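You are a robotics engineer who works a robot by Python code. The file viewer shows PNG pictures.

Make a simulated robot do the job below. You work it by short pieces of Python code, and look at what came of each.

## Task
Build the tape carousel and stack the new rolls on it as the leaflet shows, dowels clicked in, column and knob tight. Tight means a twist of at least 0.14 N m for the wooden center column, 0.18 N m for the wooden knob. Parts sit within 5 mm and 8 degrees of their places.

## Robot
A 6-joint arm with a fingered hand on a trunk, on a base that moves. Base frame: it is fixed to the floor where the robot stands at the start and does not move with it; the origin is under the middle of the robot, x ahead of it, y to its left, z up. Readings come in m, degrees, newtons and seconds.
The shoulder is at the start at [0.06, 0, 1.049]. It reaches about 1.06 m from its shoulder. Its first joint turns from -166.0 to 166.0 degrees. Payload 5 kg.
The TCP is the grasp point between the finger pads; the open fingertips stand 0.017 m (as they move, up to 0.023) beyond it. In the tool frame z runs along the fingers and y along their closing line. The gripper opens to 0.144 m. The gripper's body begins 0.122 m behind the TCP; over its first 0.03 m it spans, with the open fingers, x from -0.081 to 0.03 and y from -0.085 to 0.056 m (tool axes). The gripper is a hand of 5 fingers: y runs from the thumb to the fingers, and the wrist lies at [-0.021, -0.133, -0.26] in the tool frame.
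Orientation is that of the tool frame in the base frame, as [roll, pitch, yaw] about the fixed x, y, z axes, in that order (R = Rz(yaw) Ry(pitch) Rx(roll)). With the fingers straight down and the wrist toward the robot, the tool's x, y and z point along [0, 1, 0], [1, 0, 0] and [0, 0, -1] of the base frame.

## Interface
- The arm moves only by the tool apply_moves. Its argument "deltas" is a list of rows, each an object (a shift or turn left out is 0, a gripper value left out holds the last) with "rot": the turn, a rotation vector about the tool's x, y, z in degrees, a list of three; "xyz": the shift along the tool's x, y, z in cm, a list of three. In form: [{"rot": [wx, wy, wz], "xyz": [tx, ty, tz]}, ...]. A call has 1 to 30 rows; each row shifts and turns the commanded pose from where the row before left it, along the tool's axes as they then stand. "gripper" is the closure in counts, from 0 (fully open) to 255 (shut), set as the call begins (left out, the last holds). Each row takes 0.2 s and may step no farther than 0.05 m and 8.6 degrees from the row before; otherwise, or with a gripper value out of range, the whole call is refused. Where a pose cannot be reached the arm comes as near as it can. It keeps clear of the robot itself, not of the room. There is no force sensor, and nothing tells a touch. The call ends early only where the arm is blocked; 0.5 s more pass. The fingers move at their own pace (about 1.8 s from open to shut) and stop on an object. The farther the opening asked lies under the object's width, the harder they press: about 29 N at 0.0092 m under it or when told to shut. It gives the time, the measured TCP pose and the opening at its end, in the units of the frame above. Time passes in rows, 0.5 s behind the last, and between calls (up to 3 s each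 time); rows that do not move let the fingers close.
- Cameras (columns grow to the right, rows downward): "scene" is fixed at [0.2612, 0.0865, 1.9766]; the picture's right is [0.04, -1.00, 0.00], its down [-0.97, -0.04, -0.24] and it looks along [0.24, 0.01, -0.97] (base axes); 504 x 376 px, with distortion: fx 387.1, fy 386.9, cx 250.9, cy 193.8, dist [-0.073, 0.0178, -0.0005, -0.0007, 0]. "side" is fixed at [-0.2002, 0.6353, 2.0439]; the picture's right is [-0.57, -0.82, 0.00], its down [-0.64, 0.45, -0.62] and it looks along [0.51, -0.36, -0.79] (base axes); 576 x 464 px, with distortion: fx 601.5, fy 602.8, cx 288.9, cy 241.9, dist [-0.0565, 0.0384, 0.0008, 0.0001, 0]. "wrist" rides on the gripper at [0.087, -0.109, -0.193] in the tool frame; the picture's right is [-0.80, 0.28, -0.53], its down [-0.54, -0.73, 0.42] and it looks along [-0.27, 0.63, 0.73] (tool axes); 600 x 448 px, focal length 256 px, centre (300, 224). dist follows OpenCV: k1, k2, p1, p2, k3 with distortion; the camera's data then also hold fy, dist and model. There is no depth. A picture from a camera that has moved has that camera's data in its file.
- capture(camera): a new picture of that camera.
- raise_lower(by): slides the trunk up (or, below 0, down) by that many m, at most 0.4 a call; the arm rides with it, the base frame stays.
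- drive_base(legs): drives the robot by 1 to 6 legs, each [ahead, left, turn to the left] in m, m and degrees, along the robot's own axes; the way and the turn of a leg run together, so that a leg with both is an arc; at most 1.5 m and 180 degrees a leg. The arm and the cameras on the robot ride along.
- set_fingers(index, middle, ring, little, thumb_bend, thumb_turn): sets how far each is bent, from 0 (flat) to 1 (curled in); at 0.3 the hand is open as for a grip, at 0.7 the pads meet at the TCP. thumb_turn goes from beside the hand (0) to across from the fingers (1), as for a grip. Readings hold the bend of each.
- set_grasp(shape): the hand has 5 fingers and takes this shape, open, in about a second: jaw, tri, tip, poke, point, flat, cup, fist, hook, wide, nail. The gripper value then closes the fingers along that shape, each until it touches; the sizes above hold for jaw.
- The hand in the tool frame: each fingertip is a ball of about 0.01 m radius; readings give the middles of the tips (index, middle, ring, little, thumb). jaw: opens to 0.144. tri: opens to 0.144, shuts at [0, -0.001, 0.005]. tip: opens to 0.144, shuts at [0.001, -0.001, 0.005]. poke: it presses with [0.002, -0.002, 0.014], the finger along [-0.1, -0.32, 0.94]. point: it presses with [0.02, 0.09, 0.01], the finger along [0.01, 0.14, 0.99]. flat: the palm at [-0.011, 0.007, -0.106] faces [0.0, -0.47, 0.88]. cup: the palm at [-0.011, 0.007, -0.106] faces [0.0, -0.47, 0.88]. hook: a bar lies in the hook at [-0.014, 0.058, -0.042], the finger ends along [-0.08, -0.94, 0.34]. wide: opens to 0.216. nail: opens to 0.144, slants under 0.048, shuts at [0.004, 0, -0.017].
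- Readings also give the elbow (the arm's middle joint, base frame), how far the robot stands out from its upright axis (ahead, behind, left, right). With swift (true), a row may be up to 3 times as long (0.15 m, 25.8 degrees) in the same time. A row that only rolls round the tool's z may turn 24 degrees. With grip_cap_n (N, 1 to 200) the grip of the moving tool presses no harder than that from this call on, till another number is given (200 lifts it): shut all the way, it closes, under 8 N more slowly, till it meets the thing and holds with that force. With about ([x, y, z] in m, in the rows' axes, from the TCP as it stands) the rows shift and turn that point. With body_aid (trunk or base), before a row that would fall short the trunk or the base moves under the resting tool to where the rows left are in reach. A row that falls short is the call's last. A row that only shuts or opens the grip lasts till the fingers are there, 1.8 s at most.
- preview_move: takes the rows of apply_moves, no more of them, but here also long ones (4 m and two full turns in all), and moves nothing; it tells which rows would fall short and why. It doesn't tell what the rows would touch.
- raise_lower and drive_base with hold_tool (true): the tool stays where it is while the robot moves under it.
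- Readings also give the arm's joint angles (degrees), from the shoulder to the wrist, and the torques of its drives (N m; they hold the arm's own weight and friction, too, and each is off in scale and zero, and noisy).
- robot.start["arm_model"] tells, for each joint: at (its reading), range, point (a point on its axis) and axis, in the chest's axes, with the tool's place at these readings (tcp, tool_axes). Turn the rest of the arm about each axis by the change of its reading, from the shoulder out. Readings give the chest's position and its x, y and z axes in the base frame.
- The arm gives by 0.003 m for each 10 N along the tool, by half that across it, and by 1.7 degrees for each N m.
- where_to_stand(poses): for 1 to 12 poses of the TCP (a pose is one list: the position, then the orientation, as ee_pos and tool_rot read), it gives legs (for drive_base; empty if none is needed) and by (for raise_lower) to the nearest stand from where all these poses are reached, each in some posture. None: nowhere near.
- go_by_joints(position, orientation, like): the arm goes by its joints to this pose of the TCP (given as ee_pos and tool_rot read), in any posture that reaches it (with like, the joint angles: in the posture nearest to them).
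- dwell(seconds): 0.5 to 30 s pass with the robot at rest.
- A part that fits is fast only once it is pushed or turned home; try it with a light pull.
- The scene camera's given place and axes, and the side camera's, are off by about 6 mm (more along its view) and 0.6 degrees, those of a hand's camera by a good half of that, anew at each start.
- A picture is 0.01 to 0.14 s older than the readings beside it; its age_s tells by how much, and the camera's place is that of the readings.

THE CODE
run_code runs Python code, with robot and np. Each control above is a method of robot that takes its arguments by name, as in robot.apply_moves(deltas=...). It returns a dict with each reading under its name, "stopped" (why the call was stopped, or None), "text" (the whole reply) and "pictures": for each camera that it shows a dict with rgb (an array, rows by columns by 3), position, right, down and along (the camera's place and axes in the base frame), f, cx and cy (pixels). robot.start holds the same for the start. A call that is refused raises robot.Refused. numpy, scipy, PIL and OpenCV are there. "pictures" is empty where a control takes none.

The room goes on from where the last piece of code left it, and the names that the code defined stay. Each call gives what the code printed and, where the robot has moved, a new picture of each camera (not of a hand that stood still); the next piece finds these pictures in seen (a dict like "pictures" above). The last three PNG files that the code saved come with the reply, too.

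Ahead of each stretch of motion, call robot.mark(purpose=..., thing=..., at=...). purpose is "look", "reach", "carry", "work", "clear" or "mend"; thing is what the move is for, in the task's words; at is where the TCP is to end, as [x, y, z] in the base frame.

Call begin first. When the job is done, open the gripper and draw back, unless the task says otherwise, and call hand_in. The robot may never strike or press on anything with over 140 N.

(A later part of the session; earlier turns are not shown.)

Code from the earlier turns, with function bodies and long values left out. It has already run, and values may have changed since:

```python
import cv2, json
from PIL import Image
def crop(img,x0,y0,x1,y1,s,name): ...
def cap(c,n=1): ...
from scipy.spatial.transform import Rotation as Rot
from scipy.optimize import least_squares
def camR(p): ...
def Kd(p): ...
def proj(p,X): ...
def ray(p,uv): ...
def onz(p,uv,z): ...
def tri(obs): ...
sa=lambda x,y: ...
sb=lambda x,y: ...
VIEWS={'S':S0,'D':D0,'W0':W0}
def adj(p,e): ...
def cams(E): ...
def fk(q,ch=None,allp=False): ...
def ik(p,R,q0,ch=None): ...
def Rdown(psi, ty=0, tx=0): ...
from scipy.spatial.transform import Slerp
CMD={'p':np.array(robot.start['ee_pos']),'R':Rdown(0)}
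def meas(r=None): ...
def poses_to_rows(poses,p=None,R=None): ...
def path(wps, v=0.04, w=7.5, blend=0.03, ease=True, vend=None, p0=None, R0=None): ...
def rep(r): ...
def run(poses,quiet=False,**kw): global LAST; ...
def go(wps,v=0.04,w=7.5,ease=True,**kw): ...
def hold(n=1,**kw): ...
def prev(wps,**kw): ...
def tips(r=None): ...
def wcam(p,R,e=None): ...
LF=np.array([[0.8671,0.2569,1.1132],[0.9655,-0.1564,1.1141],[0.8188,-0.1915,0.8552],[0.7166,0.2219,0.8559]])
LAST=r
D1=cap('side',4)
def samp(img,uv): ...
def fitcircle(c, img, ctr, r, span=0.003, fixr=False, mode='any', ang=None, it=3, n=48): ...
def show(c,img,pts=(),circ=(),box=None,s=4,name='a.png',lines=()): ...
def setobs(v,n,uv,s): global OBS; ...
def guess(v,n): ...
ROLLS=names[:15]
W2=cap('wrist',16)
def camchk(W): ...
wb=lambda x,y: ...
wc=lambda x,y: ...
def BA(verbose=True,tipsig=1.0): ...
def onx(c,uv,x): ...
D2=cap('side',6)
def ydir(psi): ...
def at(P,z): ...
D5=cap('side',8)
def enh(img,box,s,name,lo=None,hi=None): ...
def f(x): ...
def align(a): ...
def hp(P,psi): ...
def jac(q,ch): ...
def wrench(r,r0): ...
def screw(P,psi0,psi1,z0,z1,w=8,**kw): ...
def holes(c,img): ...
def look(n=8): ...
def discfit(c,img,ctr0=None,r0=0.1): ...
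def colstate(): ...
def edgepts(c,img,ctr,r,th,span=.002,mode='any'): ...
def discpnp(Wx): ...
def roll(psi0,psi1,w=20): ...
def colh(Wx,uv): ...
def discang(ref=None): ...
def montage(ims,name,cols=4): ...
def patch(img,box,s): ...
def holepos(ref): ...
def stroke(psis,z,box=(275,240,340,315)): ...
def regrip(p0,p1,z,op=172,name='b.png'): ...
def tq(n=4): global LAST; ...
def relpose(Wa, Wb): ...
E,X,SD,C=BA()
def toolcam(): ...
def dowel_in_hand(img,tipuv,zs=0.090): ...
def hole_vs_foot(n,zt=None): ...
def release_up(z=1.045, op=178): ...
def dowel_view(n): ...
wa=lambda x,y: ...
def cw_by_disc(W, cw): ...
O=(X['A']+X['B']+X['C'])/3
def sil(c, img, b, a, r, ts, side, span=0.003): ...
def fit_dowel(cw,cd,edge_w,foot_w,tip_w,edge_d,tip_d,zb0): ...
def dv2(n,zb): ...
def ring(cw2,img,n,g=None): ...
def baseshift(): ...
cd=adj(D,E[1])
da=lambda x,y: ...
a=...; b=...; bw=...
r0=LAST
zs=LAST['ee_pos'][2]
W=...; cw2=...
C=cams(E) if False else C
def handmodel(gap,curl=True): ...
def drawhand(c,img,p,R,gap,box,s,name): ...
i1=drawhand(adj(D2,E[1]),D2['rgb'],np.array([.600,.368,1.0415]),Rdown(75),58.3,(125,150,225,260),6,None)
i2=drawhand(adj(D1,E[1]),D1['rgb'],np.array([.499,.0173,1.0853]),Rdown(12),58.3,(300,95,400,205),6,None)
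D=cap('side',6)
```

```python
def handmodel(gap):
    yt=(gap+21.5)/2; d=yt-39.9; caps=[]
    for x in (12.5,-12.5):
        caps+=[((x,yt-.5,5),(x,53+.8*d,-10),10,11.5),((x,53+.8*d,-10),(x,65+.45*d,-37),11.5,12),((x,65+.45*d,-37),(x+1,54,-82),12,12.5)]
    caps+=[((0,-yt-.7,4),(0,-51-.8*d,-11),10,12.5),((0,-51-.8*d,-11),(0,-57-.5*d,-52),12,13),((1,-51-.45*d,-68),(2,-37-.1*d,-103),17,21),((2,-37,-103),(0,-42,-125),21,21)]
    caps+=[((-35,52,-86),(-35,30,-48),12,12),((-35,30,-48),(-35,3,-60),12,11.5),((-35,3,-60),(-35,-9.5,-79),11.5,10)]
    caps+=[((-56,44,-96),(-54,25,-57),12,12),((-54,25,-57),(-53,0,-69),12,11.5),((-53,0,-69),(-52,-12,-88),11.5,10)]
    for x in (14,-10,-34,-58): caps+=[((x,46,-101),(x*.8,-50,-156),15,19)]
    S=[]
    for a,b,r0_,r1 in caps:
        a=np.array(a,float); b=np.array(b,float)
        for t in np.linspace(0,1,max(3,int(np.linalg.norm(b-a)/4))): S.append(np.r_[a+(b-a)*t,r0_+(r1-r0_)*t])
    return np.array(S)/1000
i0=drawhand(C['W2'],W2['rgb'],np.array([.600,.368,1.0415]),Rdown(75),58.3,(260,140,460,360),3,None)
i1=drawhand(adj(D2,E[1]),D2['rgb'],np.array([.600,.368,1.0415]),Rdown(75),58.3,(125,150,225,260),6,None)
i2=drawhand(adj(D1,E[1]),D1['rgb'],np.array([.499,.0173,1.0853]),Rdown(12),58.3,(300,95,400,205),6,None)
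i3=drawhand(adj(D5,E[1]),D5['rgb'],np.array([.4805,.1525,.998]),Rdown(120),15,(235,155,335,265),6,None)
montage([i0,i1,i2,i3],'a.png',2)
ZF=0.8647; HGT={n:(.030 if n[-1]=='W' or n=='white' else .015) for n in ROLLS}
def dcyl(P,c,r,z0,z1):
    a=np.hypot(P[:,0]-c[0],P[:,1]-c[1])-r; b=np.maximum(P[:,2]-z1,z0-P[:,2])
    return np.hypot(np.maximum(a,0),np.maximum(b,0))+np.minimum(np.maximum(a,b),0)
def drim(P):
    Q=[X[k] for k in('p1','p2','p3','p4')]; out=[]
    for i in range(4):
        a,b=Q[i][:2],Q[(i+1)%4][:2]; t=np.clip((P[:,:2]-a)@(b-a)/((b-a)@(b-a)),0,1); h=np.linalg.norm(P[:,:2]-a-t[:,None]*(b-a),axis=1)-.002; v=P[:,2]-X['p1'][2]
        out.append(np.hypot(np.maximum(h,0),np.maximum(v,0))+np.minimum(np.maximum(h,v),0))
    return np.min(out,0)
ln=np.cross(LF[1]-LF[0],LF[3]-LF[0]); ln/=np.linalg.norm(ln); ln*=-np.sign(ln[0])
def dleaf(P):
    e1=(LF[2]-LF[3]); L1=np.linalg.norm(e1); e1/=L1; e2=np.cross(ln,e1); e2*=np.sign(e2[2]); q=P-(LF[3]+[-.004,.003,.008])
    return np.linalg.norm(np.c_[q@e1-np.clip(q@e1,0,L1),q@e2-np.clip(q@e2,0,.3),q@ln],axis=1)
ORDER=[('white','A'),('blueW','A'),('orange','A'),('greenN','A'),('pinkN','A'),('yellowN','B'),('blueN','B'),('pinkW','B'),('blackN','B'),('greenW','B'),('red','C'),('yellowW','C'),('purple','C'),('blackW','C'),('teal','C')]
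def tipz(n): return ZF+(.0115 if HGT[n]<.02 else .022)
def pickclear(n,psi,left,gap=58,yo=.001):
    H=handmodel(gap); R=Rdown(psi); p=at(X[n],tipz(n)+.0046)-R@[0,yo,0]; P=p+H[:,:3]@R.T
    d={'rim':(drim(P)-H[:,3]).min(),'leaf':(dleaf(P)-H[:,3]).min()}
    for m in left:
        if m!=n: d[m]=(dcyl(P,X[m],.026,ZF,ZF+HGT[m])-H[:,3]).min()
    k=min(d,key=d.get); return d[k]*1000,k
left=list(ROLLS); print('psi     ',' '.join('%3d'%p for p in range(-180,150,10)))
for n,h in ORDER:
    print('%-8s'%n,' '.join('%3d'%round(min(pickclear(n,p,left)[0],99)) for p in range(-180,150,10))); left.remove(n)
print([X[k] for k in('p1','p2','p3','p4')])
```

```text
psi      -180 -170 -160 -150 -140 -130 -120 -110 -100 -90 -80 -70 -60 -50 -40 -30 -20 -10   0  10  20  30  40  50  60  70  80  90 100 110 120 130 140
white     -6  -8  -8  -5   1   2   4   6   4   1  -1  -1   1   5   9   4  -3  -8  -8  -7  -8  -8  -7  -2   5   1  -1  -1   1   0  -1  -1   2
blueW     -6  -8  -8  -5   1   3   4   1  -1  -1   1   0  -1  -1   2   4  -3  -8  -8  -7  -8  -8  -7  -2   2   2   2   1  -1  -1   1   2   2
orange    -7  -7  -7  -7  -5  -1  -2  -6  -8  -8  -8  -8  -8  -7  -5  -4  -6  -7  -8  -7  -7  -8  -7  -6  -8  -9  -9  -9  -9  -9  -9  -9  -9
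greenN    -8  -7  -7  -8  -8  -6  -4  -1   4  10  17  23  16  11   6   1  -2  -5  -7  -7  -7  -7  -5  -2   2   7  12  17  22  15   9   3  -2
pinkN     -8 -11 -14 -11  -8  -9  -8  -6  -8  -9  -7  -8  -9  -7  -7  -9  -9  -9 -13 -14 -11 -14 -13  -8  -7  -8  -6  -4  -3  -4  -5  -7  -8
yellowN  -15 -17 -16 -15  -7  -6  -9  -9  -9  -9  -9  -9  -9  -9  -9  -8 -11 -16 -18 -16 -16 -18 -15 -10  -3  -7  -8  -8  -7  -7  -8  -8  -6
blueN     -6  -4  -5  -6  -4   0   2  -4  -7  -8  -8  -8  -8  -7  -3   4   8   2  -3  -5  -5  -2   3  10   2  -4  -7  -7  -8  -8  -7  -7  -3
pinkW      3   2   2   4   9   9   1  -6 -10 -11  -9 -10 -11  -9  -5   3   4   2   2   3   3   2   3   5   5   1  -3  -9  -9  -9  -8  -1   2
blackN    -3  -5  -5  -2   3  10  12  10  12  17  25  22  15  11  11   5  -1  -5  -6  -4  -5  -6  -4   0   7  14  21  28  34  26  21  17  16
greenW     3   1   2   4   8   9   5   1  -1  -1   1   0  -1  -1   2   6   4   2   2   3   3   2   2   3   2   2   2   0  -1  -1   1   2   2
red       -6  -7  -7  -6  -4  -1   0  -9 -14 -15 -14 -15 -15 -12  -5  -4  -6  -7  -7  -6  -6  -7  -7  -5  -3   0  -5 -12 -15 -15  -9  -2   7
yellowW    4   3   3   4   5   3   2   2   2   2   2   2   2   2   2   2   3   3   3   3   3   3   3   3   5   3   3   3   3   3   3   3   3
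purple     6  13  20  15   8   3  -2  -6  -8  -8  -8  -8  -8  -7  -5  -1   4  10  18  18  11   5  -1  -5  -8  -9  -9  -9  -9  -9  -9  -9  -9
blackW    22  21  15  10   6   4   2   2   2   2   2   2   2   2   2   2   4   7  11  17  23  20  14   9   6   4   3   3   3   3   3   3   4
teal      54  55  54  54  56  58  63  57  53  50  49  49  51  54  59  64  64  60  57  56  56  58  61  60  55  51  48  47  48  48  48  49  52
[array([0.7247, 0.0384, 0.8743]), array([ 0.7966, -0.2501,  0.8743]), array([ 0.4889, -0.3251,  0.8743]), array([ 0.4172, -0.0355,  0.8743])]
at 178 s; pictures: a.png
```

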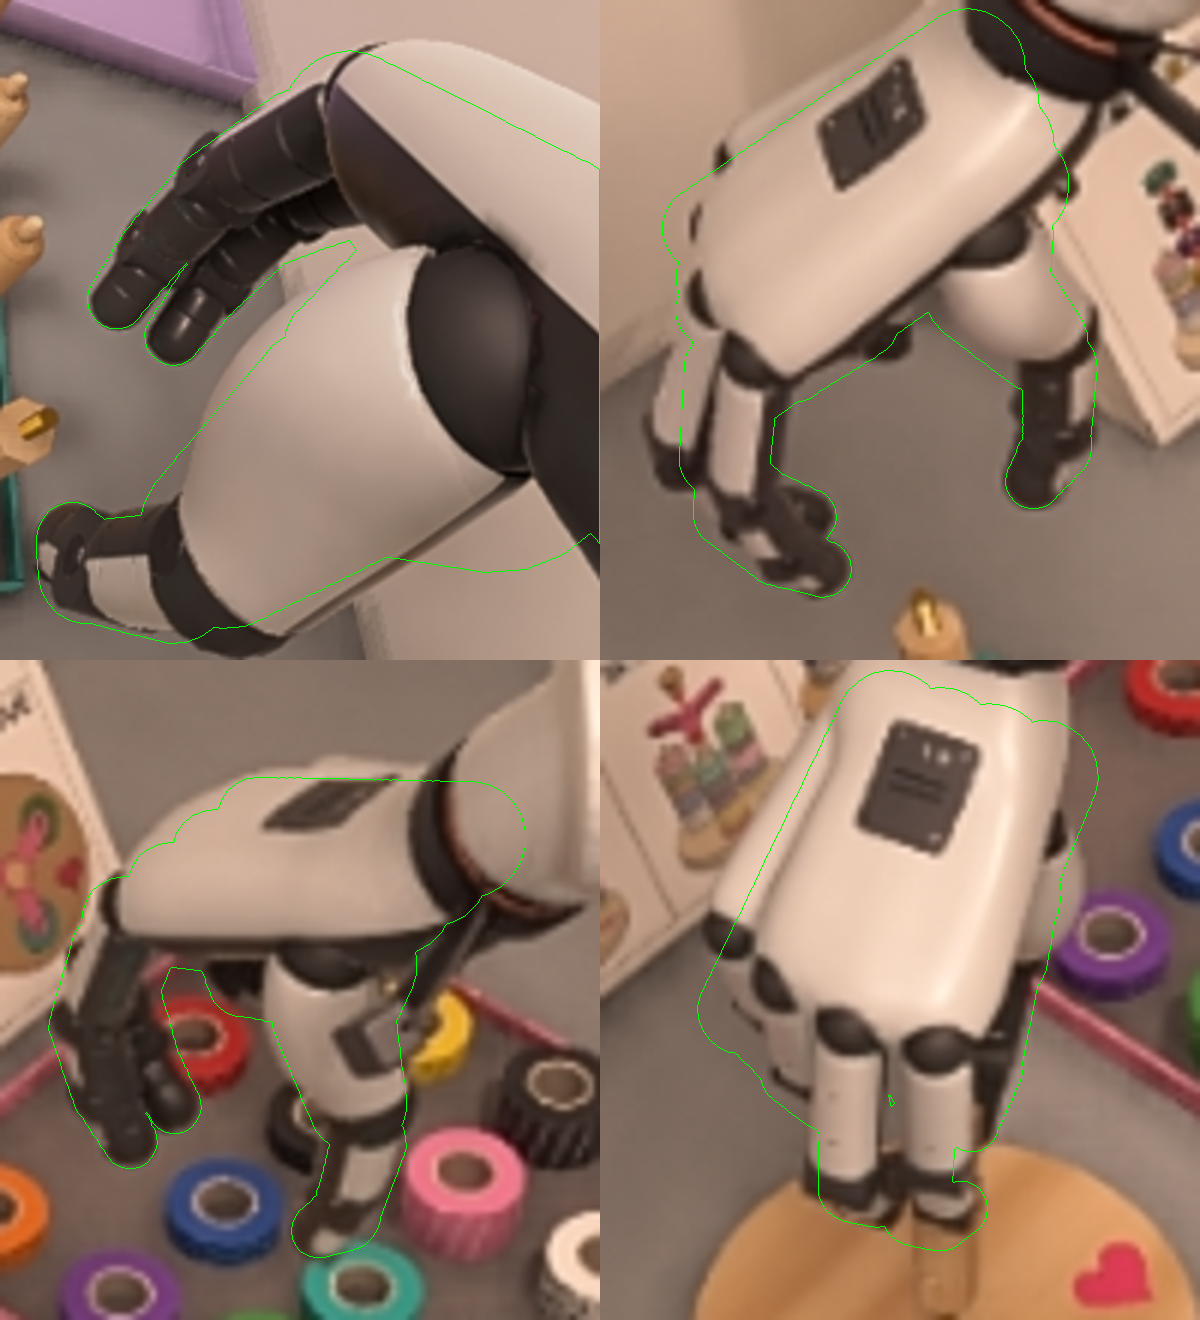

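```python
HM={}
def hm(gap):
    if gap not in HM: HM[gap]=handmodel(gap)
    return HM[gap]
def pickclear2(n,psi,left,gap,xo,yo,tz=None,full=False):
    H=hm(gap); H=H[H[:,2]>-.11]; R=Rdown(psi); p=at(X[n],(tz or tipz(n))+.0046)-R@[xo,yo,0]; P=p+H[:,:3]@R.T
    d={'rim':(drim(P)-H[:,3]).min(),'leaf':(dleaf(P)-H[:,3]).min()}
    for m in left:
        if np.linalg.norm((X[m]-X[n])[:2])<.13: d[m]=(dcyl(P,X[m],.026,ZF,ZF+HGT[m])-H[:,3]).min()
    # the tips must stand inside the tray
    k=min(d,key=d.get); return (d[k]*1000,k) if not full else {k:round(v*1000,1) for k,v in d.items()}
left=list(ROLLS)
for n,h in ORDER:
    if n in('orange','pinkN','yellowN','red','blueW','greenW','yellowW'):
        res=[]
        for psi in range(-180,180,4):
            b=max((pickclear2(n,psi,left,gap,xo,yo)[0],psi,gap,xo,yo) for gap in (54,58) for xo in (-.004,-.002,0,.002,.004) for yo in (-.002,-.001,0,.001,.002,.003))
            res.append(b)
        v=np.array([r[0] for r in res]); pk=[i for i in range(len(v)) if v[i]>=v[i-1] and v[i]>=v[(i+1)%len(v)] and v[i]>-1.5]
        print(n,[(round(res[i][0],1),)+res[i][1:] for i in pk])
    left.remove(n)
ZD=.8815
def placeclear(n,h,psi,zb,stacks,gap=58):
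    H=hm(gap); R=Rdown(psi); p=at(X[h],zb+tipz(n)-ZF+.0046)-R@[0,.001,0]; P=p+H[:,:3]@R.T; d={}
    d['col']=(np.minimum(dcyl(P,O,.0128,ZD,ZD+.115),dcyl(P,O,.004,ZD,ZD+.135))-H[:,3]).min()
    for k in 'ABC':
        d[k]=(np.minimum(np.minimum(dcyl(P,X[k],.011,ZD,ZD+.110),dcyl(P,X[k],.008,ZD,ZD+.114)),dcyl(P,X[k],.0035,ZD,ZD+.129))-H[:,3]).min()
        if k!=h and stacks[k]>0: d['s'+k]=(dcyl(P,X[k],.0275,ZD,ZD+stacks[k])-H[:,3]).min()
    own=d.pop(h); k=min(d,key=d.get); return d[k]*1000,k,own*1000
st={'A':0,'B':0,'C':0}; print('psi     ',' '.join('%3d'%p for p in range(-180,150,10)))
for n,h in ORDER:
    zb=ZD+st[h]+(.012 if st[h]==0 else 0)
    print('%-8s'%n,' '.join('%3d'%round(min(min(placeclear(n,h,p,z,st)[0] for z in np.arange(zb,1.0,.01)),99)) for p in range(-180,150,10)),'own',[round(placeclear(n,h,0,ZD+st[h]+e,st)[2]) for e in (0,.006,.012,.018)]); st[h]+=HGT[n]
```

```text
blueW [(np.float64(3.7), -124, 58, -0.002, 0.001), (np.float64(2.5), -76, 58, 0, 0.002), (np.float64(4.5), -36, 58, -0.002, 0), (np.float64(2.8), 56, 58, 0, 0.002), (np.float64(1.7), 104, 54, 0.004, -0.001), (np.float64(2.7), 144, 58, -0.004, 0.001), (np.float64(3.0), 156, 58, 0, 0.002)]
orange [(np.float64(1.7), -120, 58, -0.004, -0.002), (np.float64(0.4), -36, 54, 0.004, 0), (np.float64(-0.7), 156, 54, -0.004, 0.003)]
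pinkN [(np.float64(-0.4), 56, 54, -0.004, -0.002), (np.float64(-1.3), 100, 58, 0.004, 0.003), (np.float64(-1.3), 108, 58, -0.004, 0.003)]
yellowN [(np.float64(1.0), 60, 54, -0.004, -0.001), (np.float64(1.9), 156, 54, 0.002, 0)]
greenW [(np.float64(4.5), -180, 58, -0.002, 0), (np.float64(4.5), -152, 58, 0.002, 0), (np.float64(4.5), -132, 58, 0.002, 0), (np.float64(4.5), -124, 58, 0.002, 0), (np.float64(4.5), -120, 58, 0.002, 0), (np.float64(2.5), -76, 58, 0, 0.002), (np.float64(4.5), -28, 58, -0.002, 0), (np.float64(4.5), -20, 58, 0.002, 0), (np.float64(3.7), 16, 58, 0, 0.001), (np.float64(3.7), 48, 58, 0, 0.001), (np.float64(2.1), 80, 58, -0.004, -0.002), (np.float64(2.1), 124, 58, 0.004, -0.002), (np.float64(4.5), 160, 58, -0.002, 0), (np.float64(4.5), 168, 58, -0.002, 0)]
red [(np.float64(4.2), -120, 58, 0.004, 0), (np.float64(-0.2), -32, 54, 0.002, 0.003), (np.float64(3.7), 72, 58, -0.004, 0), (np.float64(4.5), 144, 58, -0.002, 0), (np.float64(4.5), 148, 58, -0.002, 0)]
yellowW [(np.float64(4.5), -144, 58, 0.002, 0), (np.float64(2.4), -104, 58, -0.004, -0.002), (np.float64(2.0), -76, 58, 0, 0.003), (np.float64(2.4), -48, 58, 0.004, -0.002), (np.float64(3.3), -16, 58, 0, 0.002), (np.float64(3.2), -8, 58, 0.004, 0.001), (np.float64(3.3), 12, 58, 0.002, 0.001), (np.float64(3.2), 36, 58, -0.004, 0.001), (np.float64(4.5), 64, 58, -0.002, 0), (np.float64(3.1), 104, 58, 0, 0.002), (np.float64(4.5), 152, 58, -0.002, 0), (np.float64(4.5), 156, 58, -0.002, 0), (np.float64(4.5), 164, 58, -0.002, 0)]
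psi      -180 -170 -160 -150 -140 -130 -120 -110 -100 -90 -80 -70 -60 -50 -40 -30 -20 -10   0  10  20  30  40  50  60  70  80  90 100 110 120 130 140
white     30  23  16   8  -1 -11 -20 -20 -16 -24 -14 -15 -18 -16 -23 -21 -18 -17 -13  -7   2   9   7  -2 -10 -18 -22 -16  -8   0   9  16  24 own [5, 10, 13, 13]
blueW     30  23  16   8   0  -9 -19 -20 -16 -24 -14 -11 -13 -12 -15 -13 -11  -8  -6   0   8  16  10   1  -8 -18 -22 -13  -3   4  12  21  29 own [13, 15, 18, 19]
orange    30  23  16   8   0  -9 -19 -20 -15 -24 -14  -4  -6  -4 -12 -11  -6  -2   2   9  18  20  11   2  -8 -17 -19 -12  -2   7  16  25  32 own [19, 19, 19, 19]
greenN    30  23  16   8   0  -9 -18 -17 -14 -20 -14  -4   1  -1   1   1   6  11  15  20  26  20  11   2  -7 -15 -17 -11  -2   7  16  25  32 own [19, 19, 19, 19]
pinkN     30  23  16   8   0  -9 -14 -12 -10 -15 -11  -4   5  10  12  16  19  24  28  31  28  20  11   2  -6 -11 -13 -10  -2   7  16  25  32 own [19, 19, 19, 21]
yellowN  -19 -17 -23 -21 -18 -17 -15 -10  -3   6   6  -2 -10 -18 -22 -16  -8   0   7  14  21  28  31  29  25  14   6   0  -2 -11 -20 -20 -16 own [-4, 1, 6, 11]
blueN    -19 -17 -23 -21 -18 -17 -15 -10  -2   7   6  -2 -10 -18 -22 -16  -8   0   7  15  22  29  32  30  25  14   6   0  -2 -11 -20 -20 -16 own [9, 13, 13, 13]
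pinkW    -13 -12 -15 -13 -11  -8  -6   0   8  11   7   1  -8 -18 -22 -13  -3   4  12  21  29  36  43  35  25  14   6   0   0  -9 -19 -20 -16 own [13, 15, 18, 19]
blackN    -6  -4 -12 -11  -6  -2   2   9  18  14  10   2  -8 -17 -19 -12  -2   7  16  25  32  39  43  36  25  15   7   3   0  -9 -19 -20 -15 own [19, 19, 19, 19]
greenW     5   6   9  12  15  20  24  27  23  17  11   2  -7 -15 -15 -11  -2   7  16  25  32  39  43  36  28  21  15   8   0  -9 -15 -15 -12 own [19, 19, 19, 20]
red      -10 -18 -22 -16  -8   0   7  14  21  28  31  29  25  14   6   0  -2 -11 -20 -20 -16 -24 -14 -20 -19 -17 -23 -21 -18 -17 -15 -10  -3 own [-4, 1, 6, 11]
yellowW  -10 -18 -22 -16  -8   1   9  15  21  29  37  35  25  14   6   0  -1 -11 -20 -20 -16 -24 -14 -15 -17 -15 -23 -21 -18 -16 -11  -5   3 own [13, 13, 13, 14]
purple    -8 -18 -21 -13  -2   6  10  16  24  33  43  35  25  14   6   0   0  -9 -19 -20 -16 -24 -14  -9 -11 -11 -15 -12  -9  -8  -4   3  10 own [15, 17, 19, 19]
blackW    -7 -16 -18 -11  -2   7  14  19  26  35  43  36  26  17  11   7   0  -9 -19 -18 -15 -21 -14  -4  -1  -2  -3  -3   2   7  11  16  22 own [19, 19, 19, 19]
teal      -6 -11 -13 -10  -2   7  16  22  28  36  43  36  29  22  16   8   0  -9 -14 -12 -10 -15 -11  -4   5  10  12  16  19  24  28  31  25 own [19, 19, 19, 21]
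at 178 s; pictures: none, as the robot has not moved
```

```python
LEFT=list(ROLLS); ST={'A':0.,'B':0.,'C':0.}; TIP={k:X[k].copy() for k in 'ABC'}
def obst(P,skip=()):
    d={'rim':drim(P),'leaf':dleaf(P),'table':P[:,2]-ZF,'disc':dcyl(P,O,.1,.86,ZD),'col':np.minimum(dcyl(P,O,.0128,ZD,ZD+.115),dcyl(P,O,.004,ZD,ZD+.135))}
    for k in 'ABC':
        d[k]=np.minimum(np.minimum(dcyl(P,X[k],.011,ZD,ZD+.110),dcyl(P,X[k],.008,ZD,ZD+.114)),dcyl(P,X[k],.0035,ZD,ZD+.129))
        if ST[k]>0: d['s'+k]=dcyl(P,X[k],.0272,ZD,ZD+ST[k])
    for m in LEFT: d[m]=dcyl(P,X[m],.026,ZF,ZF+HGT[m])
    return {k:v for k,v in d.items() if k not in skip}
def check(poses,gap=58,held=None,skip=(),first=0,verbose=True):
    H=hm(gap)
    if held:
        th=np.linspace(0,2*np.pi,24,endpoint=False); zb=tipz(held)-ZF+.0046
        H=np.r_[H,np.c_[.024*np.cos(th),.024*np.sin(th),0*th+zb-.002,0*th+.002],np.c_[.012*np.cos(th),.012*np.sin(th),0*th+zb-.002,0*th+.002]]
    H=np.r_[H,[[.087,-.109,-.193,.03],[-.021,-.133,-.26,.06],[-.021,-.08,-.19,.05]]]
    PP=[(CMD['p'],CMD['R'])]+list(poses); best={}
    for i in range(first,len(PP)-1):
        sl=Slerp([0,1],Rot.from_matrix([PP[i][1],PP[i+1][1]]))
        for t in (.33,.67,1):
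            P=PP[i][0]*(1-t)+PP[i+1][0]*t+H[:,:3]@sl(t).as_matrix().T
            for k,v in obst(P,skip).items():
                m=(v-H[:,3]).min()*1000
                if m<best.get(k,(99,))[0]: best[k]=(round(float(m),1),i)
    b=sorted(best.items(),key=lambda a:a[1])[:4]
    if verbose: print('clear',b,'rows',len(poses))
    return b[0][1][0] if b else 99
def hz(n): return tipz(n)-ZF+.0046      # TCP above the roll's underside
def rollpose(n,psi,xo=0,yo=.0005,P=None): return at(X[n] if P is None else P,ZF+hz(n))-Rdown(psi)@[xo,yo,0]
def away(P,r=0.16):
    d=(np.array(P)-O)[:2]; return O[:2]+d/np.linalg.norm(d)*r
def psiof(R): return np.degrees(np.arctan2(R[1,1],R[0,1]))
PSI={'now':30.}
def to_roll(n,psi,xo=0,yo=.0005,g=150,hover=.045,dry=False):
    p=rollpose(n,psi,xo,yo); p0=CMD['p']; m=away(p,.15); ps0=PSI['now']
    f=np.clip(np.linalg.norm(m-p0[:2])/(np.linalg.norm(m-p0[:2])+np.linalg.norm(p[:2]-m)),.35,.7)
    wp=[(at(p0,1.04),Rdown(ps0),.035),(at(m,1.04),Rdown(ps0+(psi-ps0)*f)),(p+[0,0,hover],Rdown(psi))]
    ps=path(wp,w=8); cl=check(ps,skip=[k for k in('sA','sB','sC') if np.linalg.norm((X[k[1]]-p0)[:2])<.02])
    if dry: return
    assert cl>3
    robot.mark(purpose='reach',thing=NAME[n],at=p.tolist()); run(ps,gripper=g); PSI['now']=psi
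def tool_actual(cw):
    c=toolcam(); Rt=camR(cw).T@camR(c); return cw['position']-Rt@c['position'],Rt
def see_roll(n,name='a.png'):
    W=cap('wrist',10); cw=adj(W,E[2]); out={}
    for m in LEFT:
        u=proj(cw,X[m])
        if np.linalg.norm((X[m]-X[n])[:2])<.17 and 10<u[0]<590 and 10<u[1]<440:
            ctr,r,res,ok=fitcircle(cw,W['rgb'],X[m],.0122,span=.004,mode='up',it=4)
            if res<.2 and abs(r-.0122)<.0005: out[m]=ctr
    pt,Rt=tool_actual(cw); print('seen',{m:np.round((v-X[m])[:2]*1000,1).tolist() for m,v in out.items()},'hand-cmd',np.round((pt-CMD['p'])*1000,1))
    _=show(cw,W['rgb'],circ=[(v,.0122) for v in out.values()]+[(out.get(n,X[n]),.026)],box=(170,200,370,390),s=5,name=name)
    return out,pt,W,cw
NAME={'white':'wide white roll','blueW':'wide blue roll','orange':'orange roll','greenN':'thin green roll','pinkN':'thin pink roll','yellowN':'thin yellow roll','blueN':'thin blue roll','pinkW':'wide pink roll','blackN':'thin black roll','greenW':'wide green roll','red':'red roll','yellowW':'wide yellow roll','purple':'purple roll','blackW':'wide black roll','teal':'teal roll'}
for psi in (52,56,58,60,62,64,68): print(psi,pickclear2('white',psi,LEFT,58,0,.0005,full=True))
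to_roll('white',61)
out,pt,W,cw=see_roll('white')
```

```text
52 {'rim': np.float64(6.1), 'leaf': np.float64(240.3), 'teal': np.float64(22.2), 'pinkW': np.float64(-0.5), 'blackW': np.float64(47.0), 'greenN': np.float64(9.6), 'white': np.float64(4.7), 'pinkN': np.float64(27.8)}
56 {'rim': np.float64(7.3), 'leaf': np.float64(242.5), 'teal': np.float64(23.2), 'pinkW': np.float64(2.5), 'blackW': np.float64(48.2), 'greenN': np.float64(7.3), 'white': np.float64(4.7), 'pinkN': np.float64(25.1)}
58 {'rim': np.float64(7.9), 'leaf': np.float64(243.7), 'teal': np.float64(23.3), 'pinkW': np.float64(4.1), 'blackW': np.float64(48.8), 'greenN': np.float64(6.2), 'white': np.float64(4.7), 'pinkN': np.float64(23.6)}
60 {'rim': np.float64(8.6), 'leaf': np.float64(245.0), 'teal': np.float64(22.8), 'pinkW': np.float64(5.7), 'blackW': np.float64(49.6), 'greenN': np.float64(5.2), 'white': np.float64(4.7), 'pinkN': np.float64(22.2)}
62 {'rim': np.float64(9.4), 'leaf': np.float64(246.3), 'teal': np.float64(22.3), 'pinkW': np.float64(7.3), 'blackW': np.float64(50.4), 'greenN': np.float64(4.2), 'white': np.float64(4.7), 'pinkN': np.float64(20.8)}
64 {'rim': np.float64(10.2), 'leaf': np.float64(246.7), 'teal': np.float64(21.9), 'pinkW': np.float64(9.0), 'blackW': np.float64(51.3), 'greenN': np.float64(3.2), 'white': np.float64(4.7), 'pinkN': np.float64(19.5)}
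68 {'rim': np.float64(12.0), 'leaf': np.float64(246.0), 'teal': np.float64(21.4), 'pinkW': np.float64(12.5), 'blackW': np.float64(53.2), 'greenN': np.float64(1.6), 'white': np.float64(4.7), 'pinkN': np.float64(16.9)}
clear [('B', (15.3, 3)), ('white', (29.4, 12)), ('pinkW', (31.3, 12)), ('col', (39.2, 1))] rows 13
t 181.6 pos [ 0.5033 -0.2037  0.9376] err mm [-0.7  1.5  1.3] deg [ 0.01  0.22 -0.3 ] gap 0.0573 stop None
seen {'greenW': [-0.5, -0.7], 'blueW': [-0.4, -0.6], 'greenN': [-0.3, -0.4], 'white': [-0.6, -0.2], 'pinkN': [-0.8, -0.0]} hand-cmd [ 0.4  0.5 -0.2]
a.png origin 170 200 scale 5
at 182 s; pictures: scene, wrist, side, a.png
```

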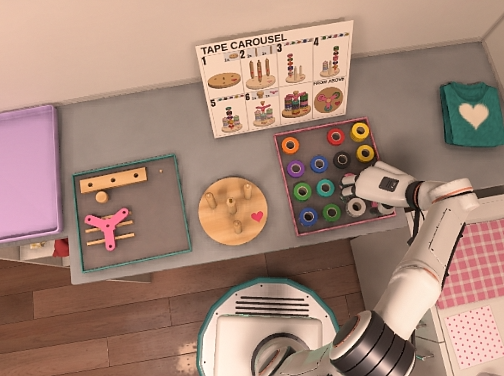

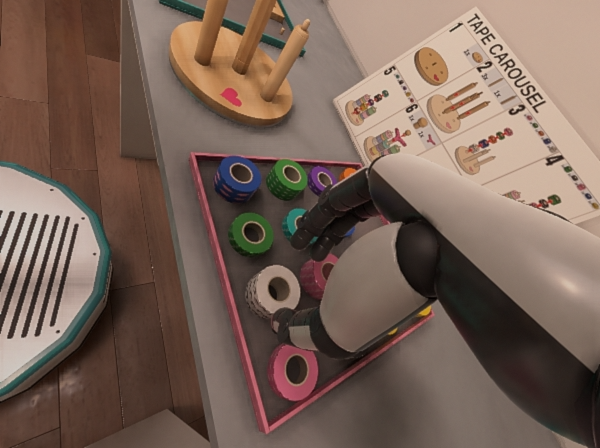

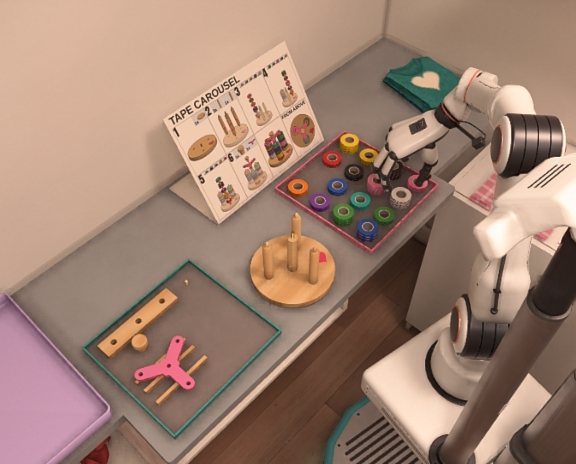

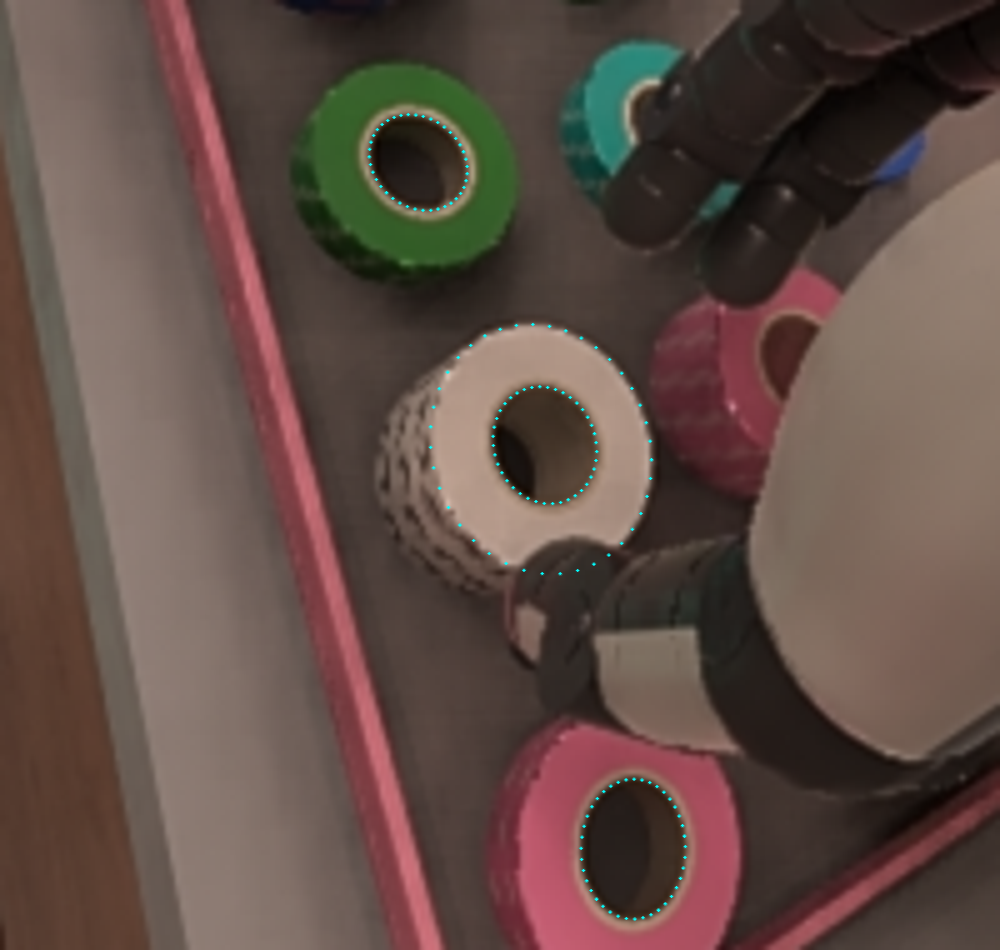

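```python
def rollfit(img,n,verbose=True,name=None):
    # pose of the held roll's top face in the tool frame, from the core's edge and the outer edges
    c=toolcam(); z0=hz(n)-HGT[n]; ci,r,res,ok=fitcircle(c,img,[0,.0005,z0],.0122,span=.004,mode='up',it=4,fixr=True)
    th=np.radians(np.arange(0,360,5.)); Ui=edgepts(c,img,ci,.0122,th,span=.0015,mode='up')
    tho=np.radians(np.r_[np.arange(125,215,3.),np.arange(-35,45,3.)]); Uo=edgepts(c,img,ci,.026,tho,span=.002)
    def f(x):
        nn=np.array([x[3],x[4],1]); nn/=np.linalg.norm(nn); r=[]
        for U,rr in ((Ui,x[5]),(Uo,.026)):
            v=ray(c,U); P=c['position']+v*(((x[:3]-c['position'])@nn)/(v@nn))[:,None]; r.append((np.linalg.norm(P-x[:3],axis=1)-rr)/.0003)
        return np.r_[np.concatenate(r),(x[2]-z0)/.0006,x[3:5]/.02,(x[5]-.0123)/.0001]
    s=least_squares(f,np.r_[ci,0,0,.0123],x_scale=[.001]*3+[.01,.01,.001],loss='cauchy'); x=s.x
    if verbose: print('roll in hand: core fit',np.round(ci*1000,1),round(res,2),'full',np.round(x[:3]*1000,1),'tilt',np.round(np.degrees(x[3:5]),1),'r',round(x[5]*1000,2),'cost',round(s.cost,1))
    return ci,x,res
def grab(n,psi,xo=0,yo=.0005,corr=None,g=184):
    p=rollpose(n,psi,xo,yo)+(0 if corr is None else at(corr,0))
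    go([(p+[0,0,.012],Rdown(psi),.02),(p,Rdown(psi),.008)])
    T=np.array(LAST['fingertips'])*1000; print('open tips',T[[0,1,4]].tolist())
    if LAST['ee_pos'][2]-p[2]>.0042: print('HELD UP'); return False
    hold(1,gripper=g); T=np.array(LAST['fingertips'])*1000; print('shut tips',T[[0,1,4]].tolist()); return True
def carry(n,h,psi,dry=False):
    if n in LEFT: LEFT.remove(n)
    p0=CMD['p']; ps0=PSI['now']; pe=at(TIP[h],1.017+hz(n))-Rdown(psi)@[0,.0005,0]; m=away(p0,.15)
    f=np.clip(np.linalg.norm(m-p0[:2])/(np.linalg.norm(m-p0[:2])+np.linalg.norm(pe[:2]-m)),.4,.7)
    wp=[(at(p0,.912+hz(n)),Rdown(ps0),.025),(at(m,1.032+hz(n)),Rdown(ps0+(psi-ps0)*f)),(pe+[0,0,.013],Rdown(psi),.035),(pe,Rdown(psi),.015)]
    ps=path(wp,w=8); cl=check(ps,gap=50,held=n,first=3)
    if dry: return
    assert cl>3
    robot.mark(purpose='carry',thing=NAME[n],at=at(pe,ZD+ST[h]+hz(n)).tolist()); run(ps); PSI['now']=psi
def rimfit(W,cw):
    # the base's rim, on the stretches that neither the hand nor the stacks hide
    th=np.radians(np.arange(0,360,2.)); P=O+.1*np.c_[np.cos(th),np.sin(th),0*th]; u=proj(cw,P)
    ok=((u[:,0]<236)|(u[:,1]>362)&(u[:,0]<330)|(u[:,1]<245)&(u[:,0]<280))&(u[:,1]<444)&(u[:,0]>3)
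    for t in np.linspace(.02,.6,30):
        Q=P+(cw['position']-P)*t; ob=obst(Q)
        for k,v in ob.items():
            if k in('col','A','B','C','sA','sB','sC'): ok&=v>.005
    ctr,r,res,k=fitcircle(cw,W['rgb'],O,.1003,span=.004,ang=np.degrees(th[ok])); span=np.degrees(2*np.pi*ok.mean())
    print('rim',np.round((ctr-O)*1000,1),round(r*1000,2),round(res,2),'arc',round(span))
    c=dict(cw); c['position']=O+(cw['position']-ctr)*.1003/r; return c
def over_dowel(n,h,name='a.png'):
    W=cap('wrist',12); cw=adj(W,E[2]); cw2=rimfit(W,cw); ci,x,res=rollfit(W['rgb'],n)
    pt,Rt=tool_actual(cw2); nn=np.array([x[3],x[4],1]); b=x[:3]+nn*HGT[n]*.5; Pw=pt+Rt@b
    err=at(Pw-TIP[h],0); print('hand-cmd',np.round((pt-CMD['p'])*1000,1),'ee-cmd',np.round((meas()[0]-CMD['p'])*1000,1),'roll-dowel',np.round(err*1000,1))
    top=pt+Rt@x[:3]
    _=show(cw2,W['rgb'],pts=[at(TIP[k],ZD+.1265) for k in 'ABC' if k!=h]+[at(O,ZD+.135)],circ=[(top,.0123),(top,.026),(at(top,top[2]-HGT[n]),.026),(O,.1003)],box=(100,160,370,430),s=4,name=name)
    return err,W,cw2
n='white'
if grab(n,61,corr=(out[n]-X[n])-(pt-CMD['p'])):
    Wg=cap('wrist',8); rollfit(Wg['rgb'],n)
    carry(n,'A',32); err,W,cw2=over_dowel(n,'A')
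```

```text
t 182.9 pos [ 0.502  -0.2047  0.8929] err mm [-1.   1.2  1.6] deg [-0.03  0.36 -0.5 ] gap 0.0573 stop None
open tips [[11.9, 38.9, 6.2], [-12.5, 39.9, 5.5], [0.4, -41.4, 3.6]]
t 184.2 pos [ 0.502  -0.2049  0.893 ] err mm [-1.   1.   1.7] deg [ 0.01  0.22 -0.3 ] gap 0.0428 stop None
shut tips [[13.700000000000001, 31.099999999999998, 6.4], [-12.4, 31.4, 5.5], [-0.1, -33.099999999999994, 4.5]]
roll in hand: core fit [-0.1  0.6 -3.4] 0.45 full [ 0.2 -0.  -4.4] tilt [-0.3  0.5] r 12.52 cost 32.0
clear [('A', (9.7, 16)), ('col', (13.2, 14)), ('B', (21.1, 12)), ('pinkW', (36.1, 3))] rows 17
t 188.2 pos [0.4946 0.2147 1.0446] err mm [0.5 3.5 1. ] deg [-0.02  0.22  0.  ] gap 0.0435 stop None
rim [ 0.4 -0.7  0. ] 100.56 0.14 arc 192
roll in hand: core fit [-0.5  0.5 -3.4] 0.38 full [-0.  -0.2 -3.7] tilt [0.9 1.5] r 12.63 cost 39.0
hand-cmd [ 0.5  2.8 -0. ] ee-cmd [0.5 3.5 1. ] roll-dowel [0.1 2.9 0. ]
a.png origin 100 160 scale 4
at 188 s; pictures: scene, wrist, side, a.png
```

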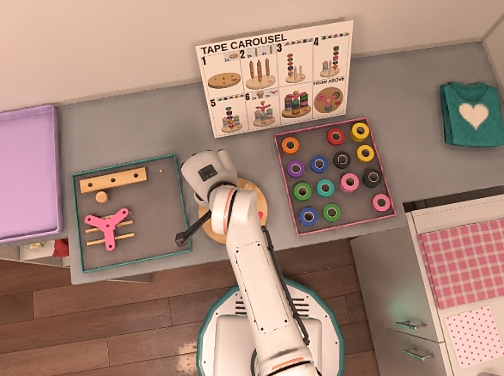

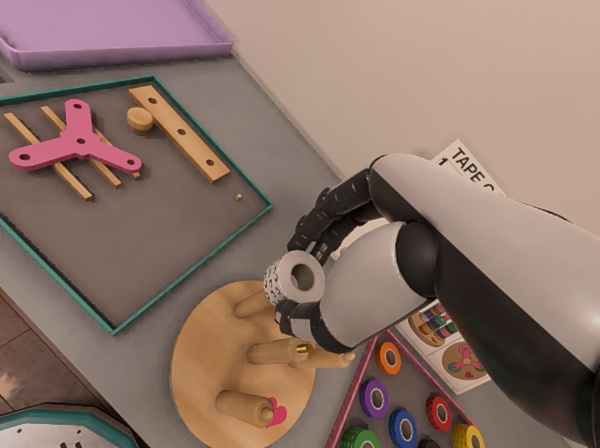

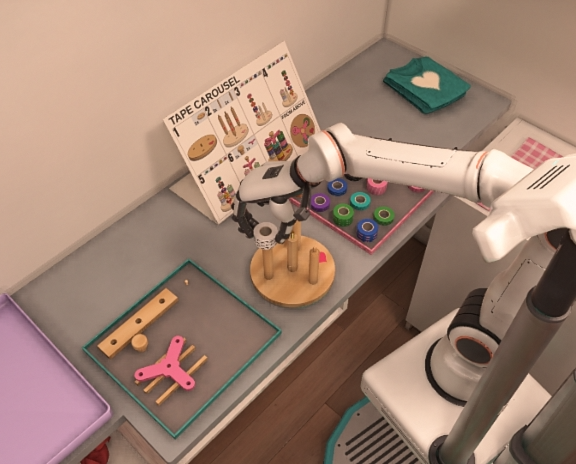

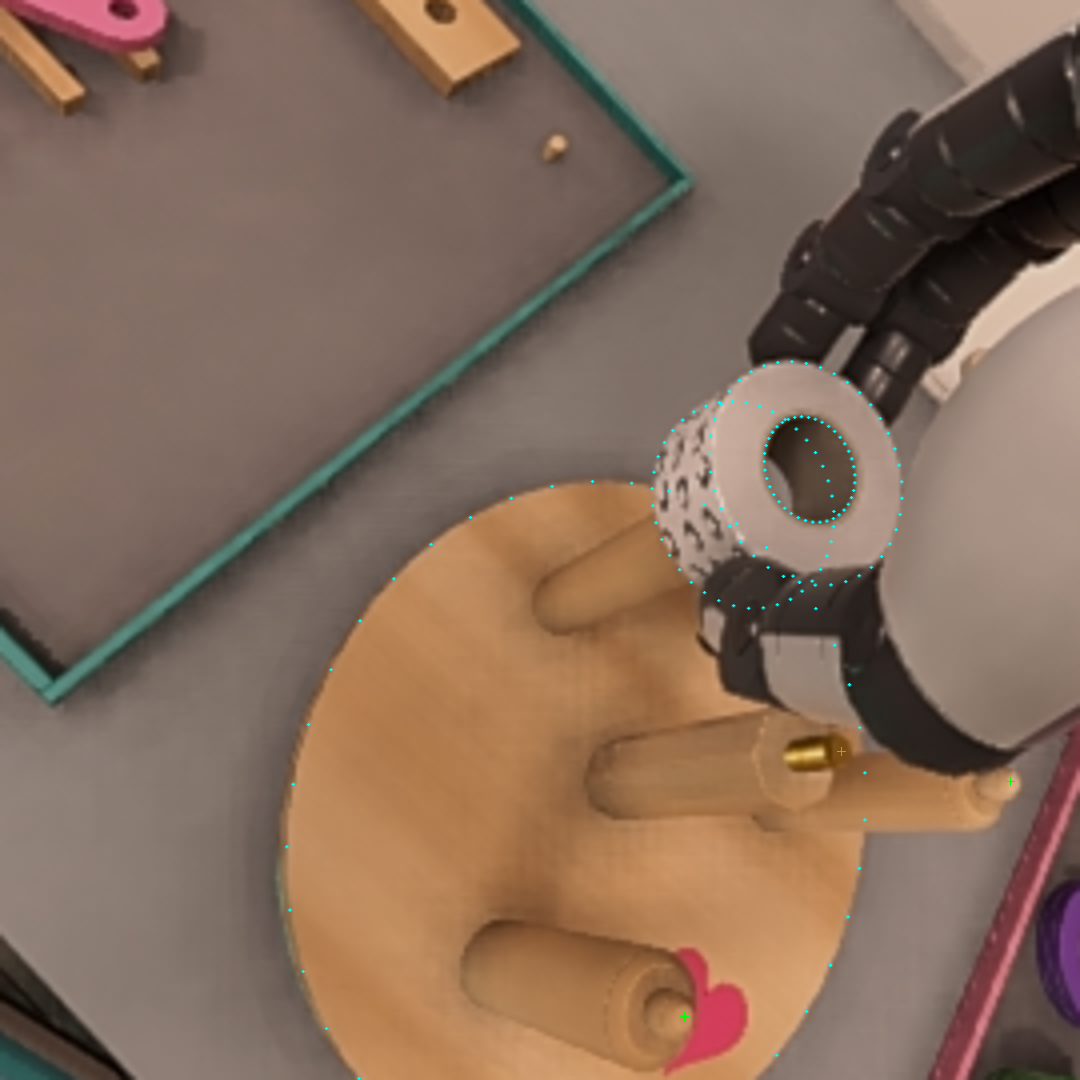

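```python
print(LAST.keys()); print(LAST['text'])
from PIL import Image
Image.fromarray(W['rgb']).resize((1200,896),Image.LANCZOS).save('/tmp/w.png')
```

```text
dict_keys(['stopped', 'text', 'time_s', 'ee_pos', 'tool_rot', 'finger_gap', 'shape', 'bend', 'fingertips', 'joint angles', 'joint torques', 'elbow', "joints allow a turn about the tool's z of", 'trunk travel left (down, up)', 'robot x, y, heading', 'stands out', 'chest position', 'chest axes', 'pictures'])
time_s: 188.2
ee_pos: [0.4946, 0.2147, 1.0446]
tool_rot: [-179.8, -0.1, 122.0]
finger_gap: 0.0435
shape: tri
bend: [0.58, 0.58, 1.0, 1.0, 0.57, 1.0]
fingertips: [[0.0137, 0.0311, 0.0064], [-0.0124, 0.0314, 0.0055], [-0.0367, -0.0062, -0.0935], [-0.0516, -0.0085, -0.1], [0.0009, -0.033, 0.0044]]
joint angles: [-20.4, -13.6, 0.0, 122.5, 1.6, 41.2, -29.8]
joint torques: [0.11, -13.56, 0.05, -17.23, 0.5, -1.95, -0.11]
elbow: [0.0201, -0.0162, 1.4008]
joints allow a turn about the tool's z of: [0.0, -110.0]
trunk travel left (down, up): [-0.458, 0.132]
robot x, y, heading: [0.0036, -0.0018, 0.1]
stands out: [0.579, 0.319, 0.319, 0.319]
chest position: [0.0011, 0.0009, 1.048]
chest axes: [[1.0, 0.0001, -0.0004], [-0.0001, 1.0, -0.0008], [0.0004, 0.0008, 1.0]]
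at 188 s; pictures: w.png
```

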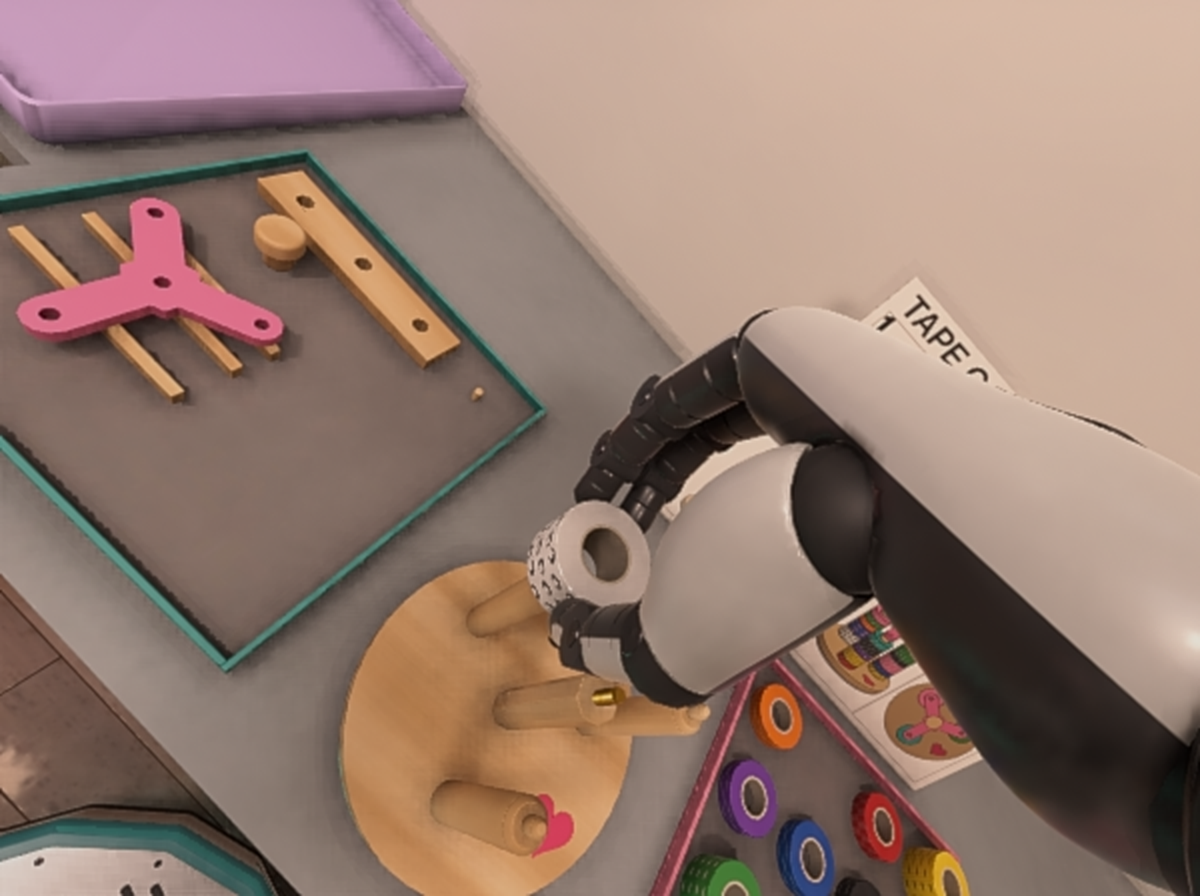

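```python
n='white';h='A';psi=32
off=err-at(meas()[0]-CMD['p'],0)   # roll error that is not the arm's own
print('off',off*1000)
p0=CMD['p'].copy(); ee0=meas()[0]
tgt=ee0-err     # where the reading should be
p1=at(p0-err*0.7,0.9995+hz(n))
go([(p1,Rdown(psi),.012)])
print('left to correct',(meas()[0]-tgt)[:2]*1000)
e2,W,cw2=over_dowel(n,h)
```

```text
off [-0.3799 -0.5882  0.    ]
t 190.2 pos [0.4946 0.2089 1.0266] err mm [ 0.6 -0.3  0.5] deg [ 0.05 -0.08  0.  ] gap 0.0433 stop None
left to correct [ 0.1299 -2.9277]
rim [0.1 0.4 0. ] 100.56 0.08 arc 186
roll in hand: core fit [-0.5  0.5 -3.4] 0.36 full [-0.  -0.2 -3.8] tilt [0.9 1.5] r 12.64 cost 39.1
hand-cmd [ 0.8  0.5 -1.1] ee-cmd [ 0.6 -0.3  0.5] roll-dowel [ 0.3 -1.5  0. ]
a.png origin 100 160 scale 4
at 190 s; pictures: scene, wrist, side, a.png
```

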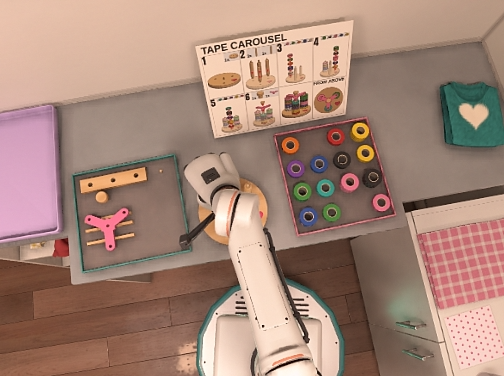

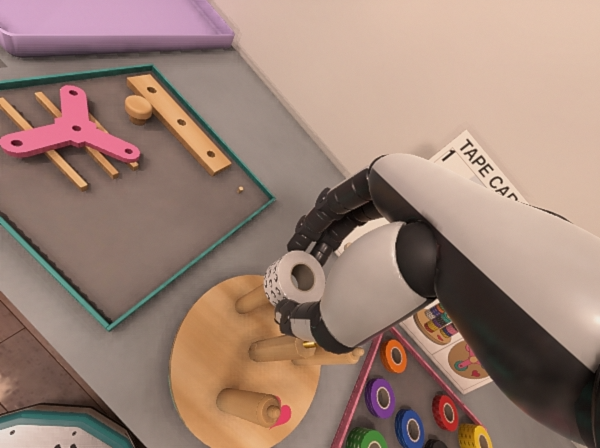

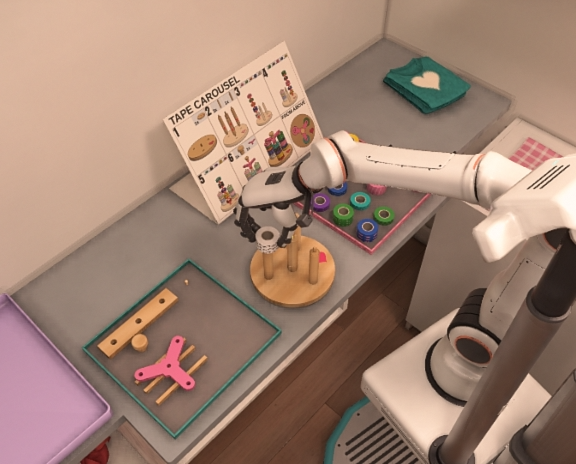

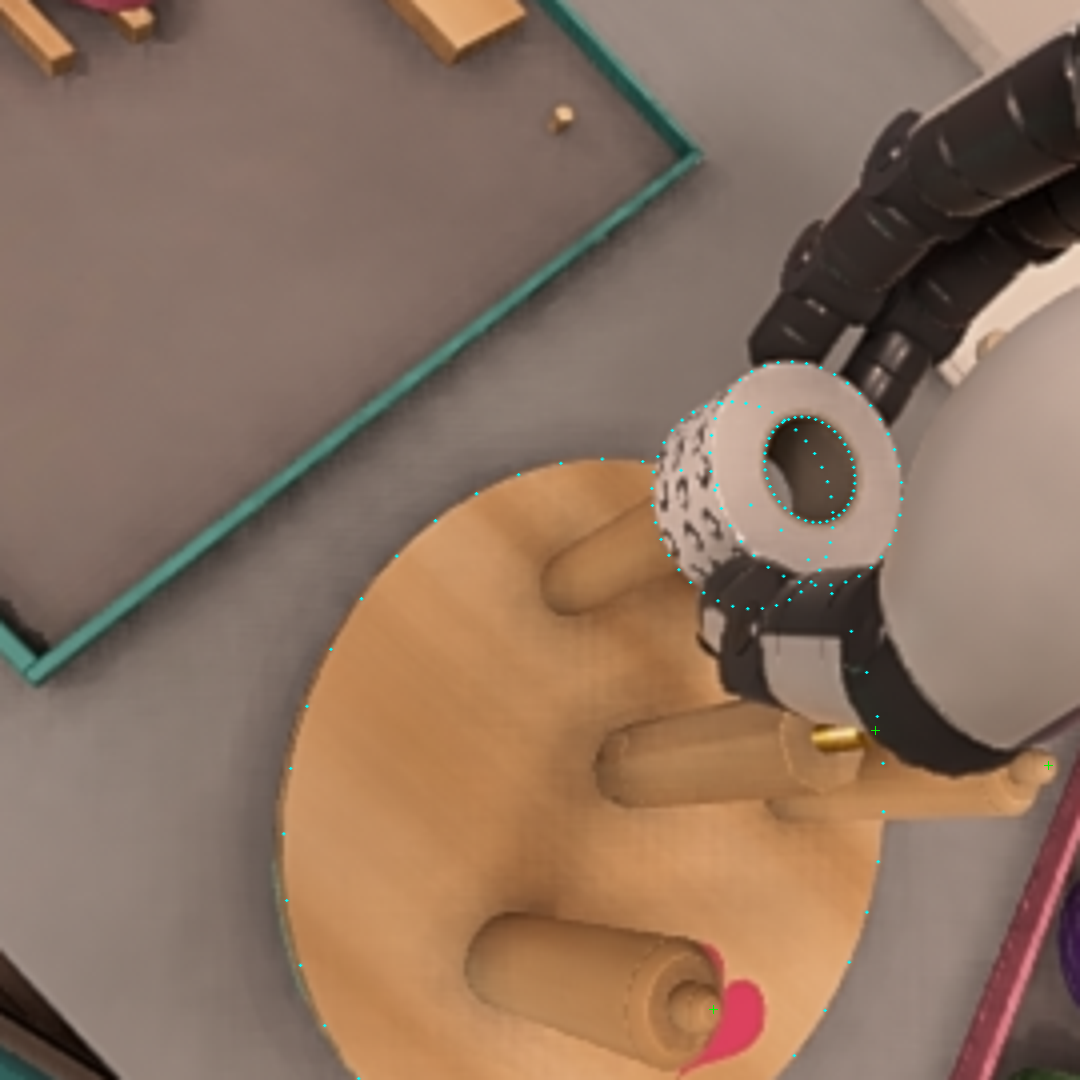

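```python
for dz in (0,.002,.004,.008):
    for gap in (48,54,58):
        print(dz,gap,placeclear('white','A',32,ZD+dz,ST,gap))
print(TIP, hz('white'),hz('orange'))
```

```text
0 48 (np.float64(7.916787246724463), 'col', np.float64(4.674319615618698))
0 54 (np.float64(7.916787246724463), 'col', np.float64(4.674319615618698))
0 58 (np.float64(7.916787246724463), 'col', np.float64(4.674319615618698))
0.002 48 (np.float64(7.9880867588631705), 'col', np.float64(6.375713907772692))
0.002 54 (np.float64(7.9880867588631705), 'col', np.float64(6.375713907772692))
0.002 58 (np.float64(7.9880867588631705), 'col', np.float64(6.375713907772692))
0.004 48 (np.float64(8.274880717651449), 'col', np.float64(8.122249687273676))
0.004 54 (np.float64(8.274880717651449), 'col', np.float64(8.122249687273676))
0.004 58 (np.float64(8.274880717651449), 'col', np.float64(8.122249687273676))
0.008 48 (np.float64(9.462046789697869), 'col', np.float64(11.44788938548517))
0.008 54 (np.float64(9.462046789697869), 'col', np.float64(11.44788938548517))
0.008 58 (np.float64(9.462046789697869), 'col', np.float64(11.44788938548517))
{'A': array([0.4945, 0.2115, 0.8815]), 'B': array([0.5253, 0.1123, 0.8815]), 'C': array([0.4239, 0.1352, 0.8815])} 0.02660000000000002 0.016099999999999955
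at 190 s; pictures: none, as the robot has not moved
```

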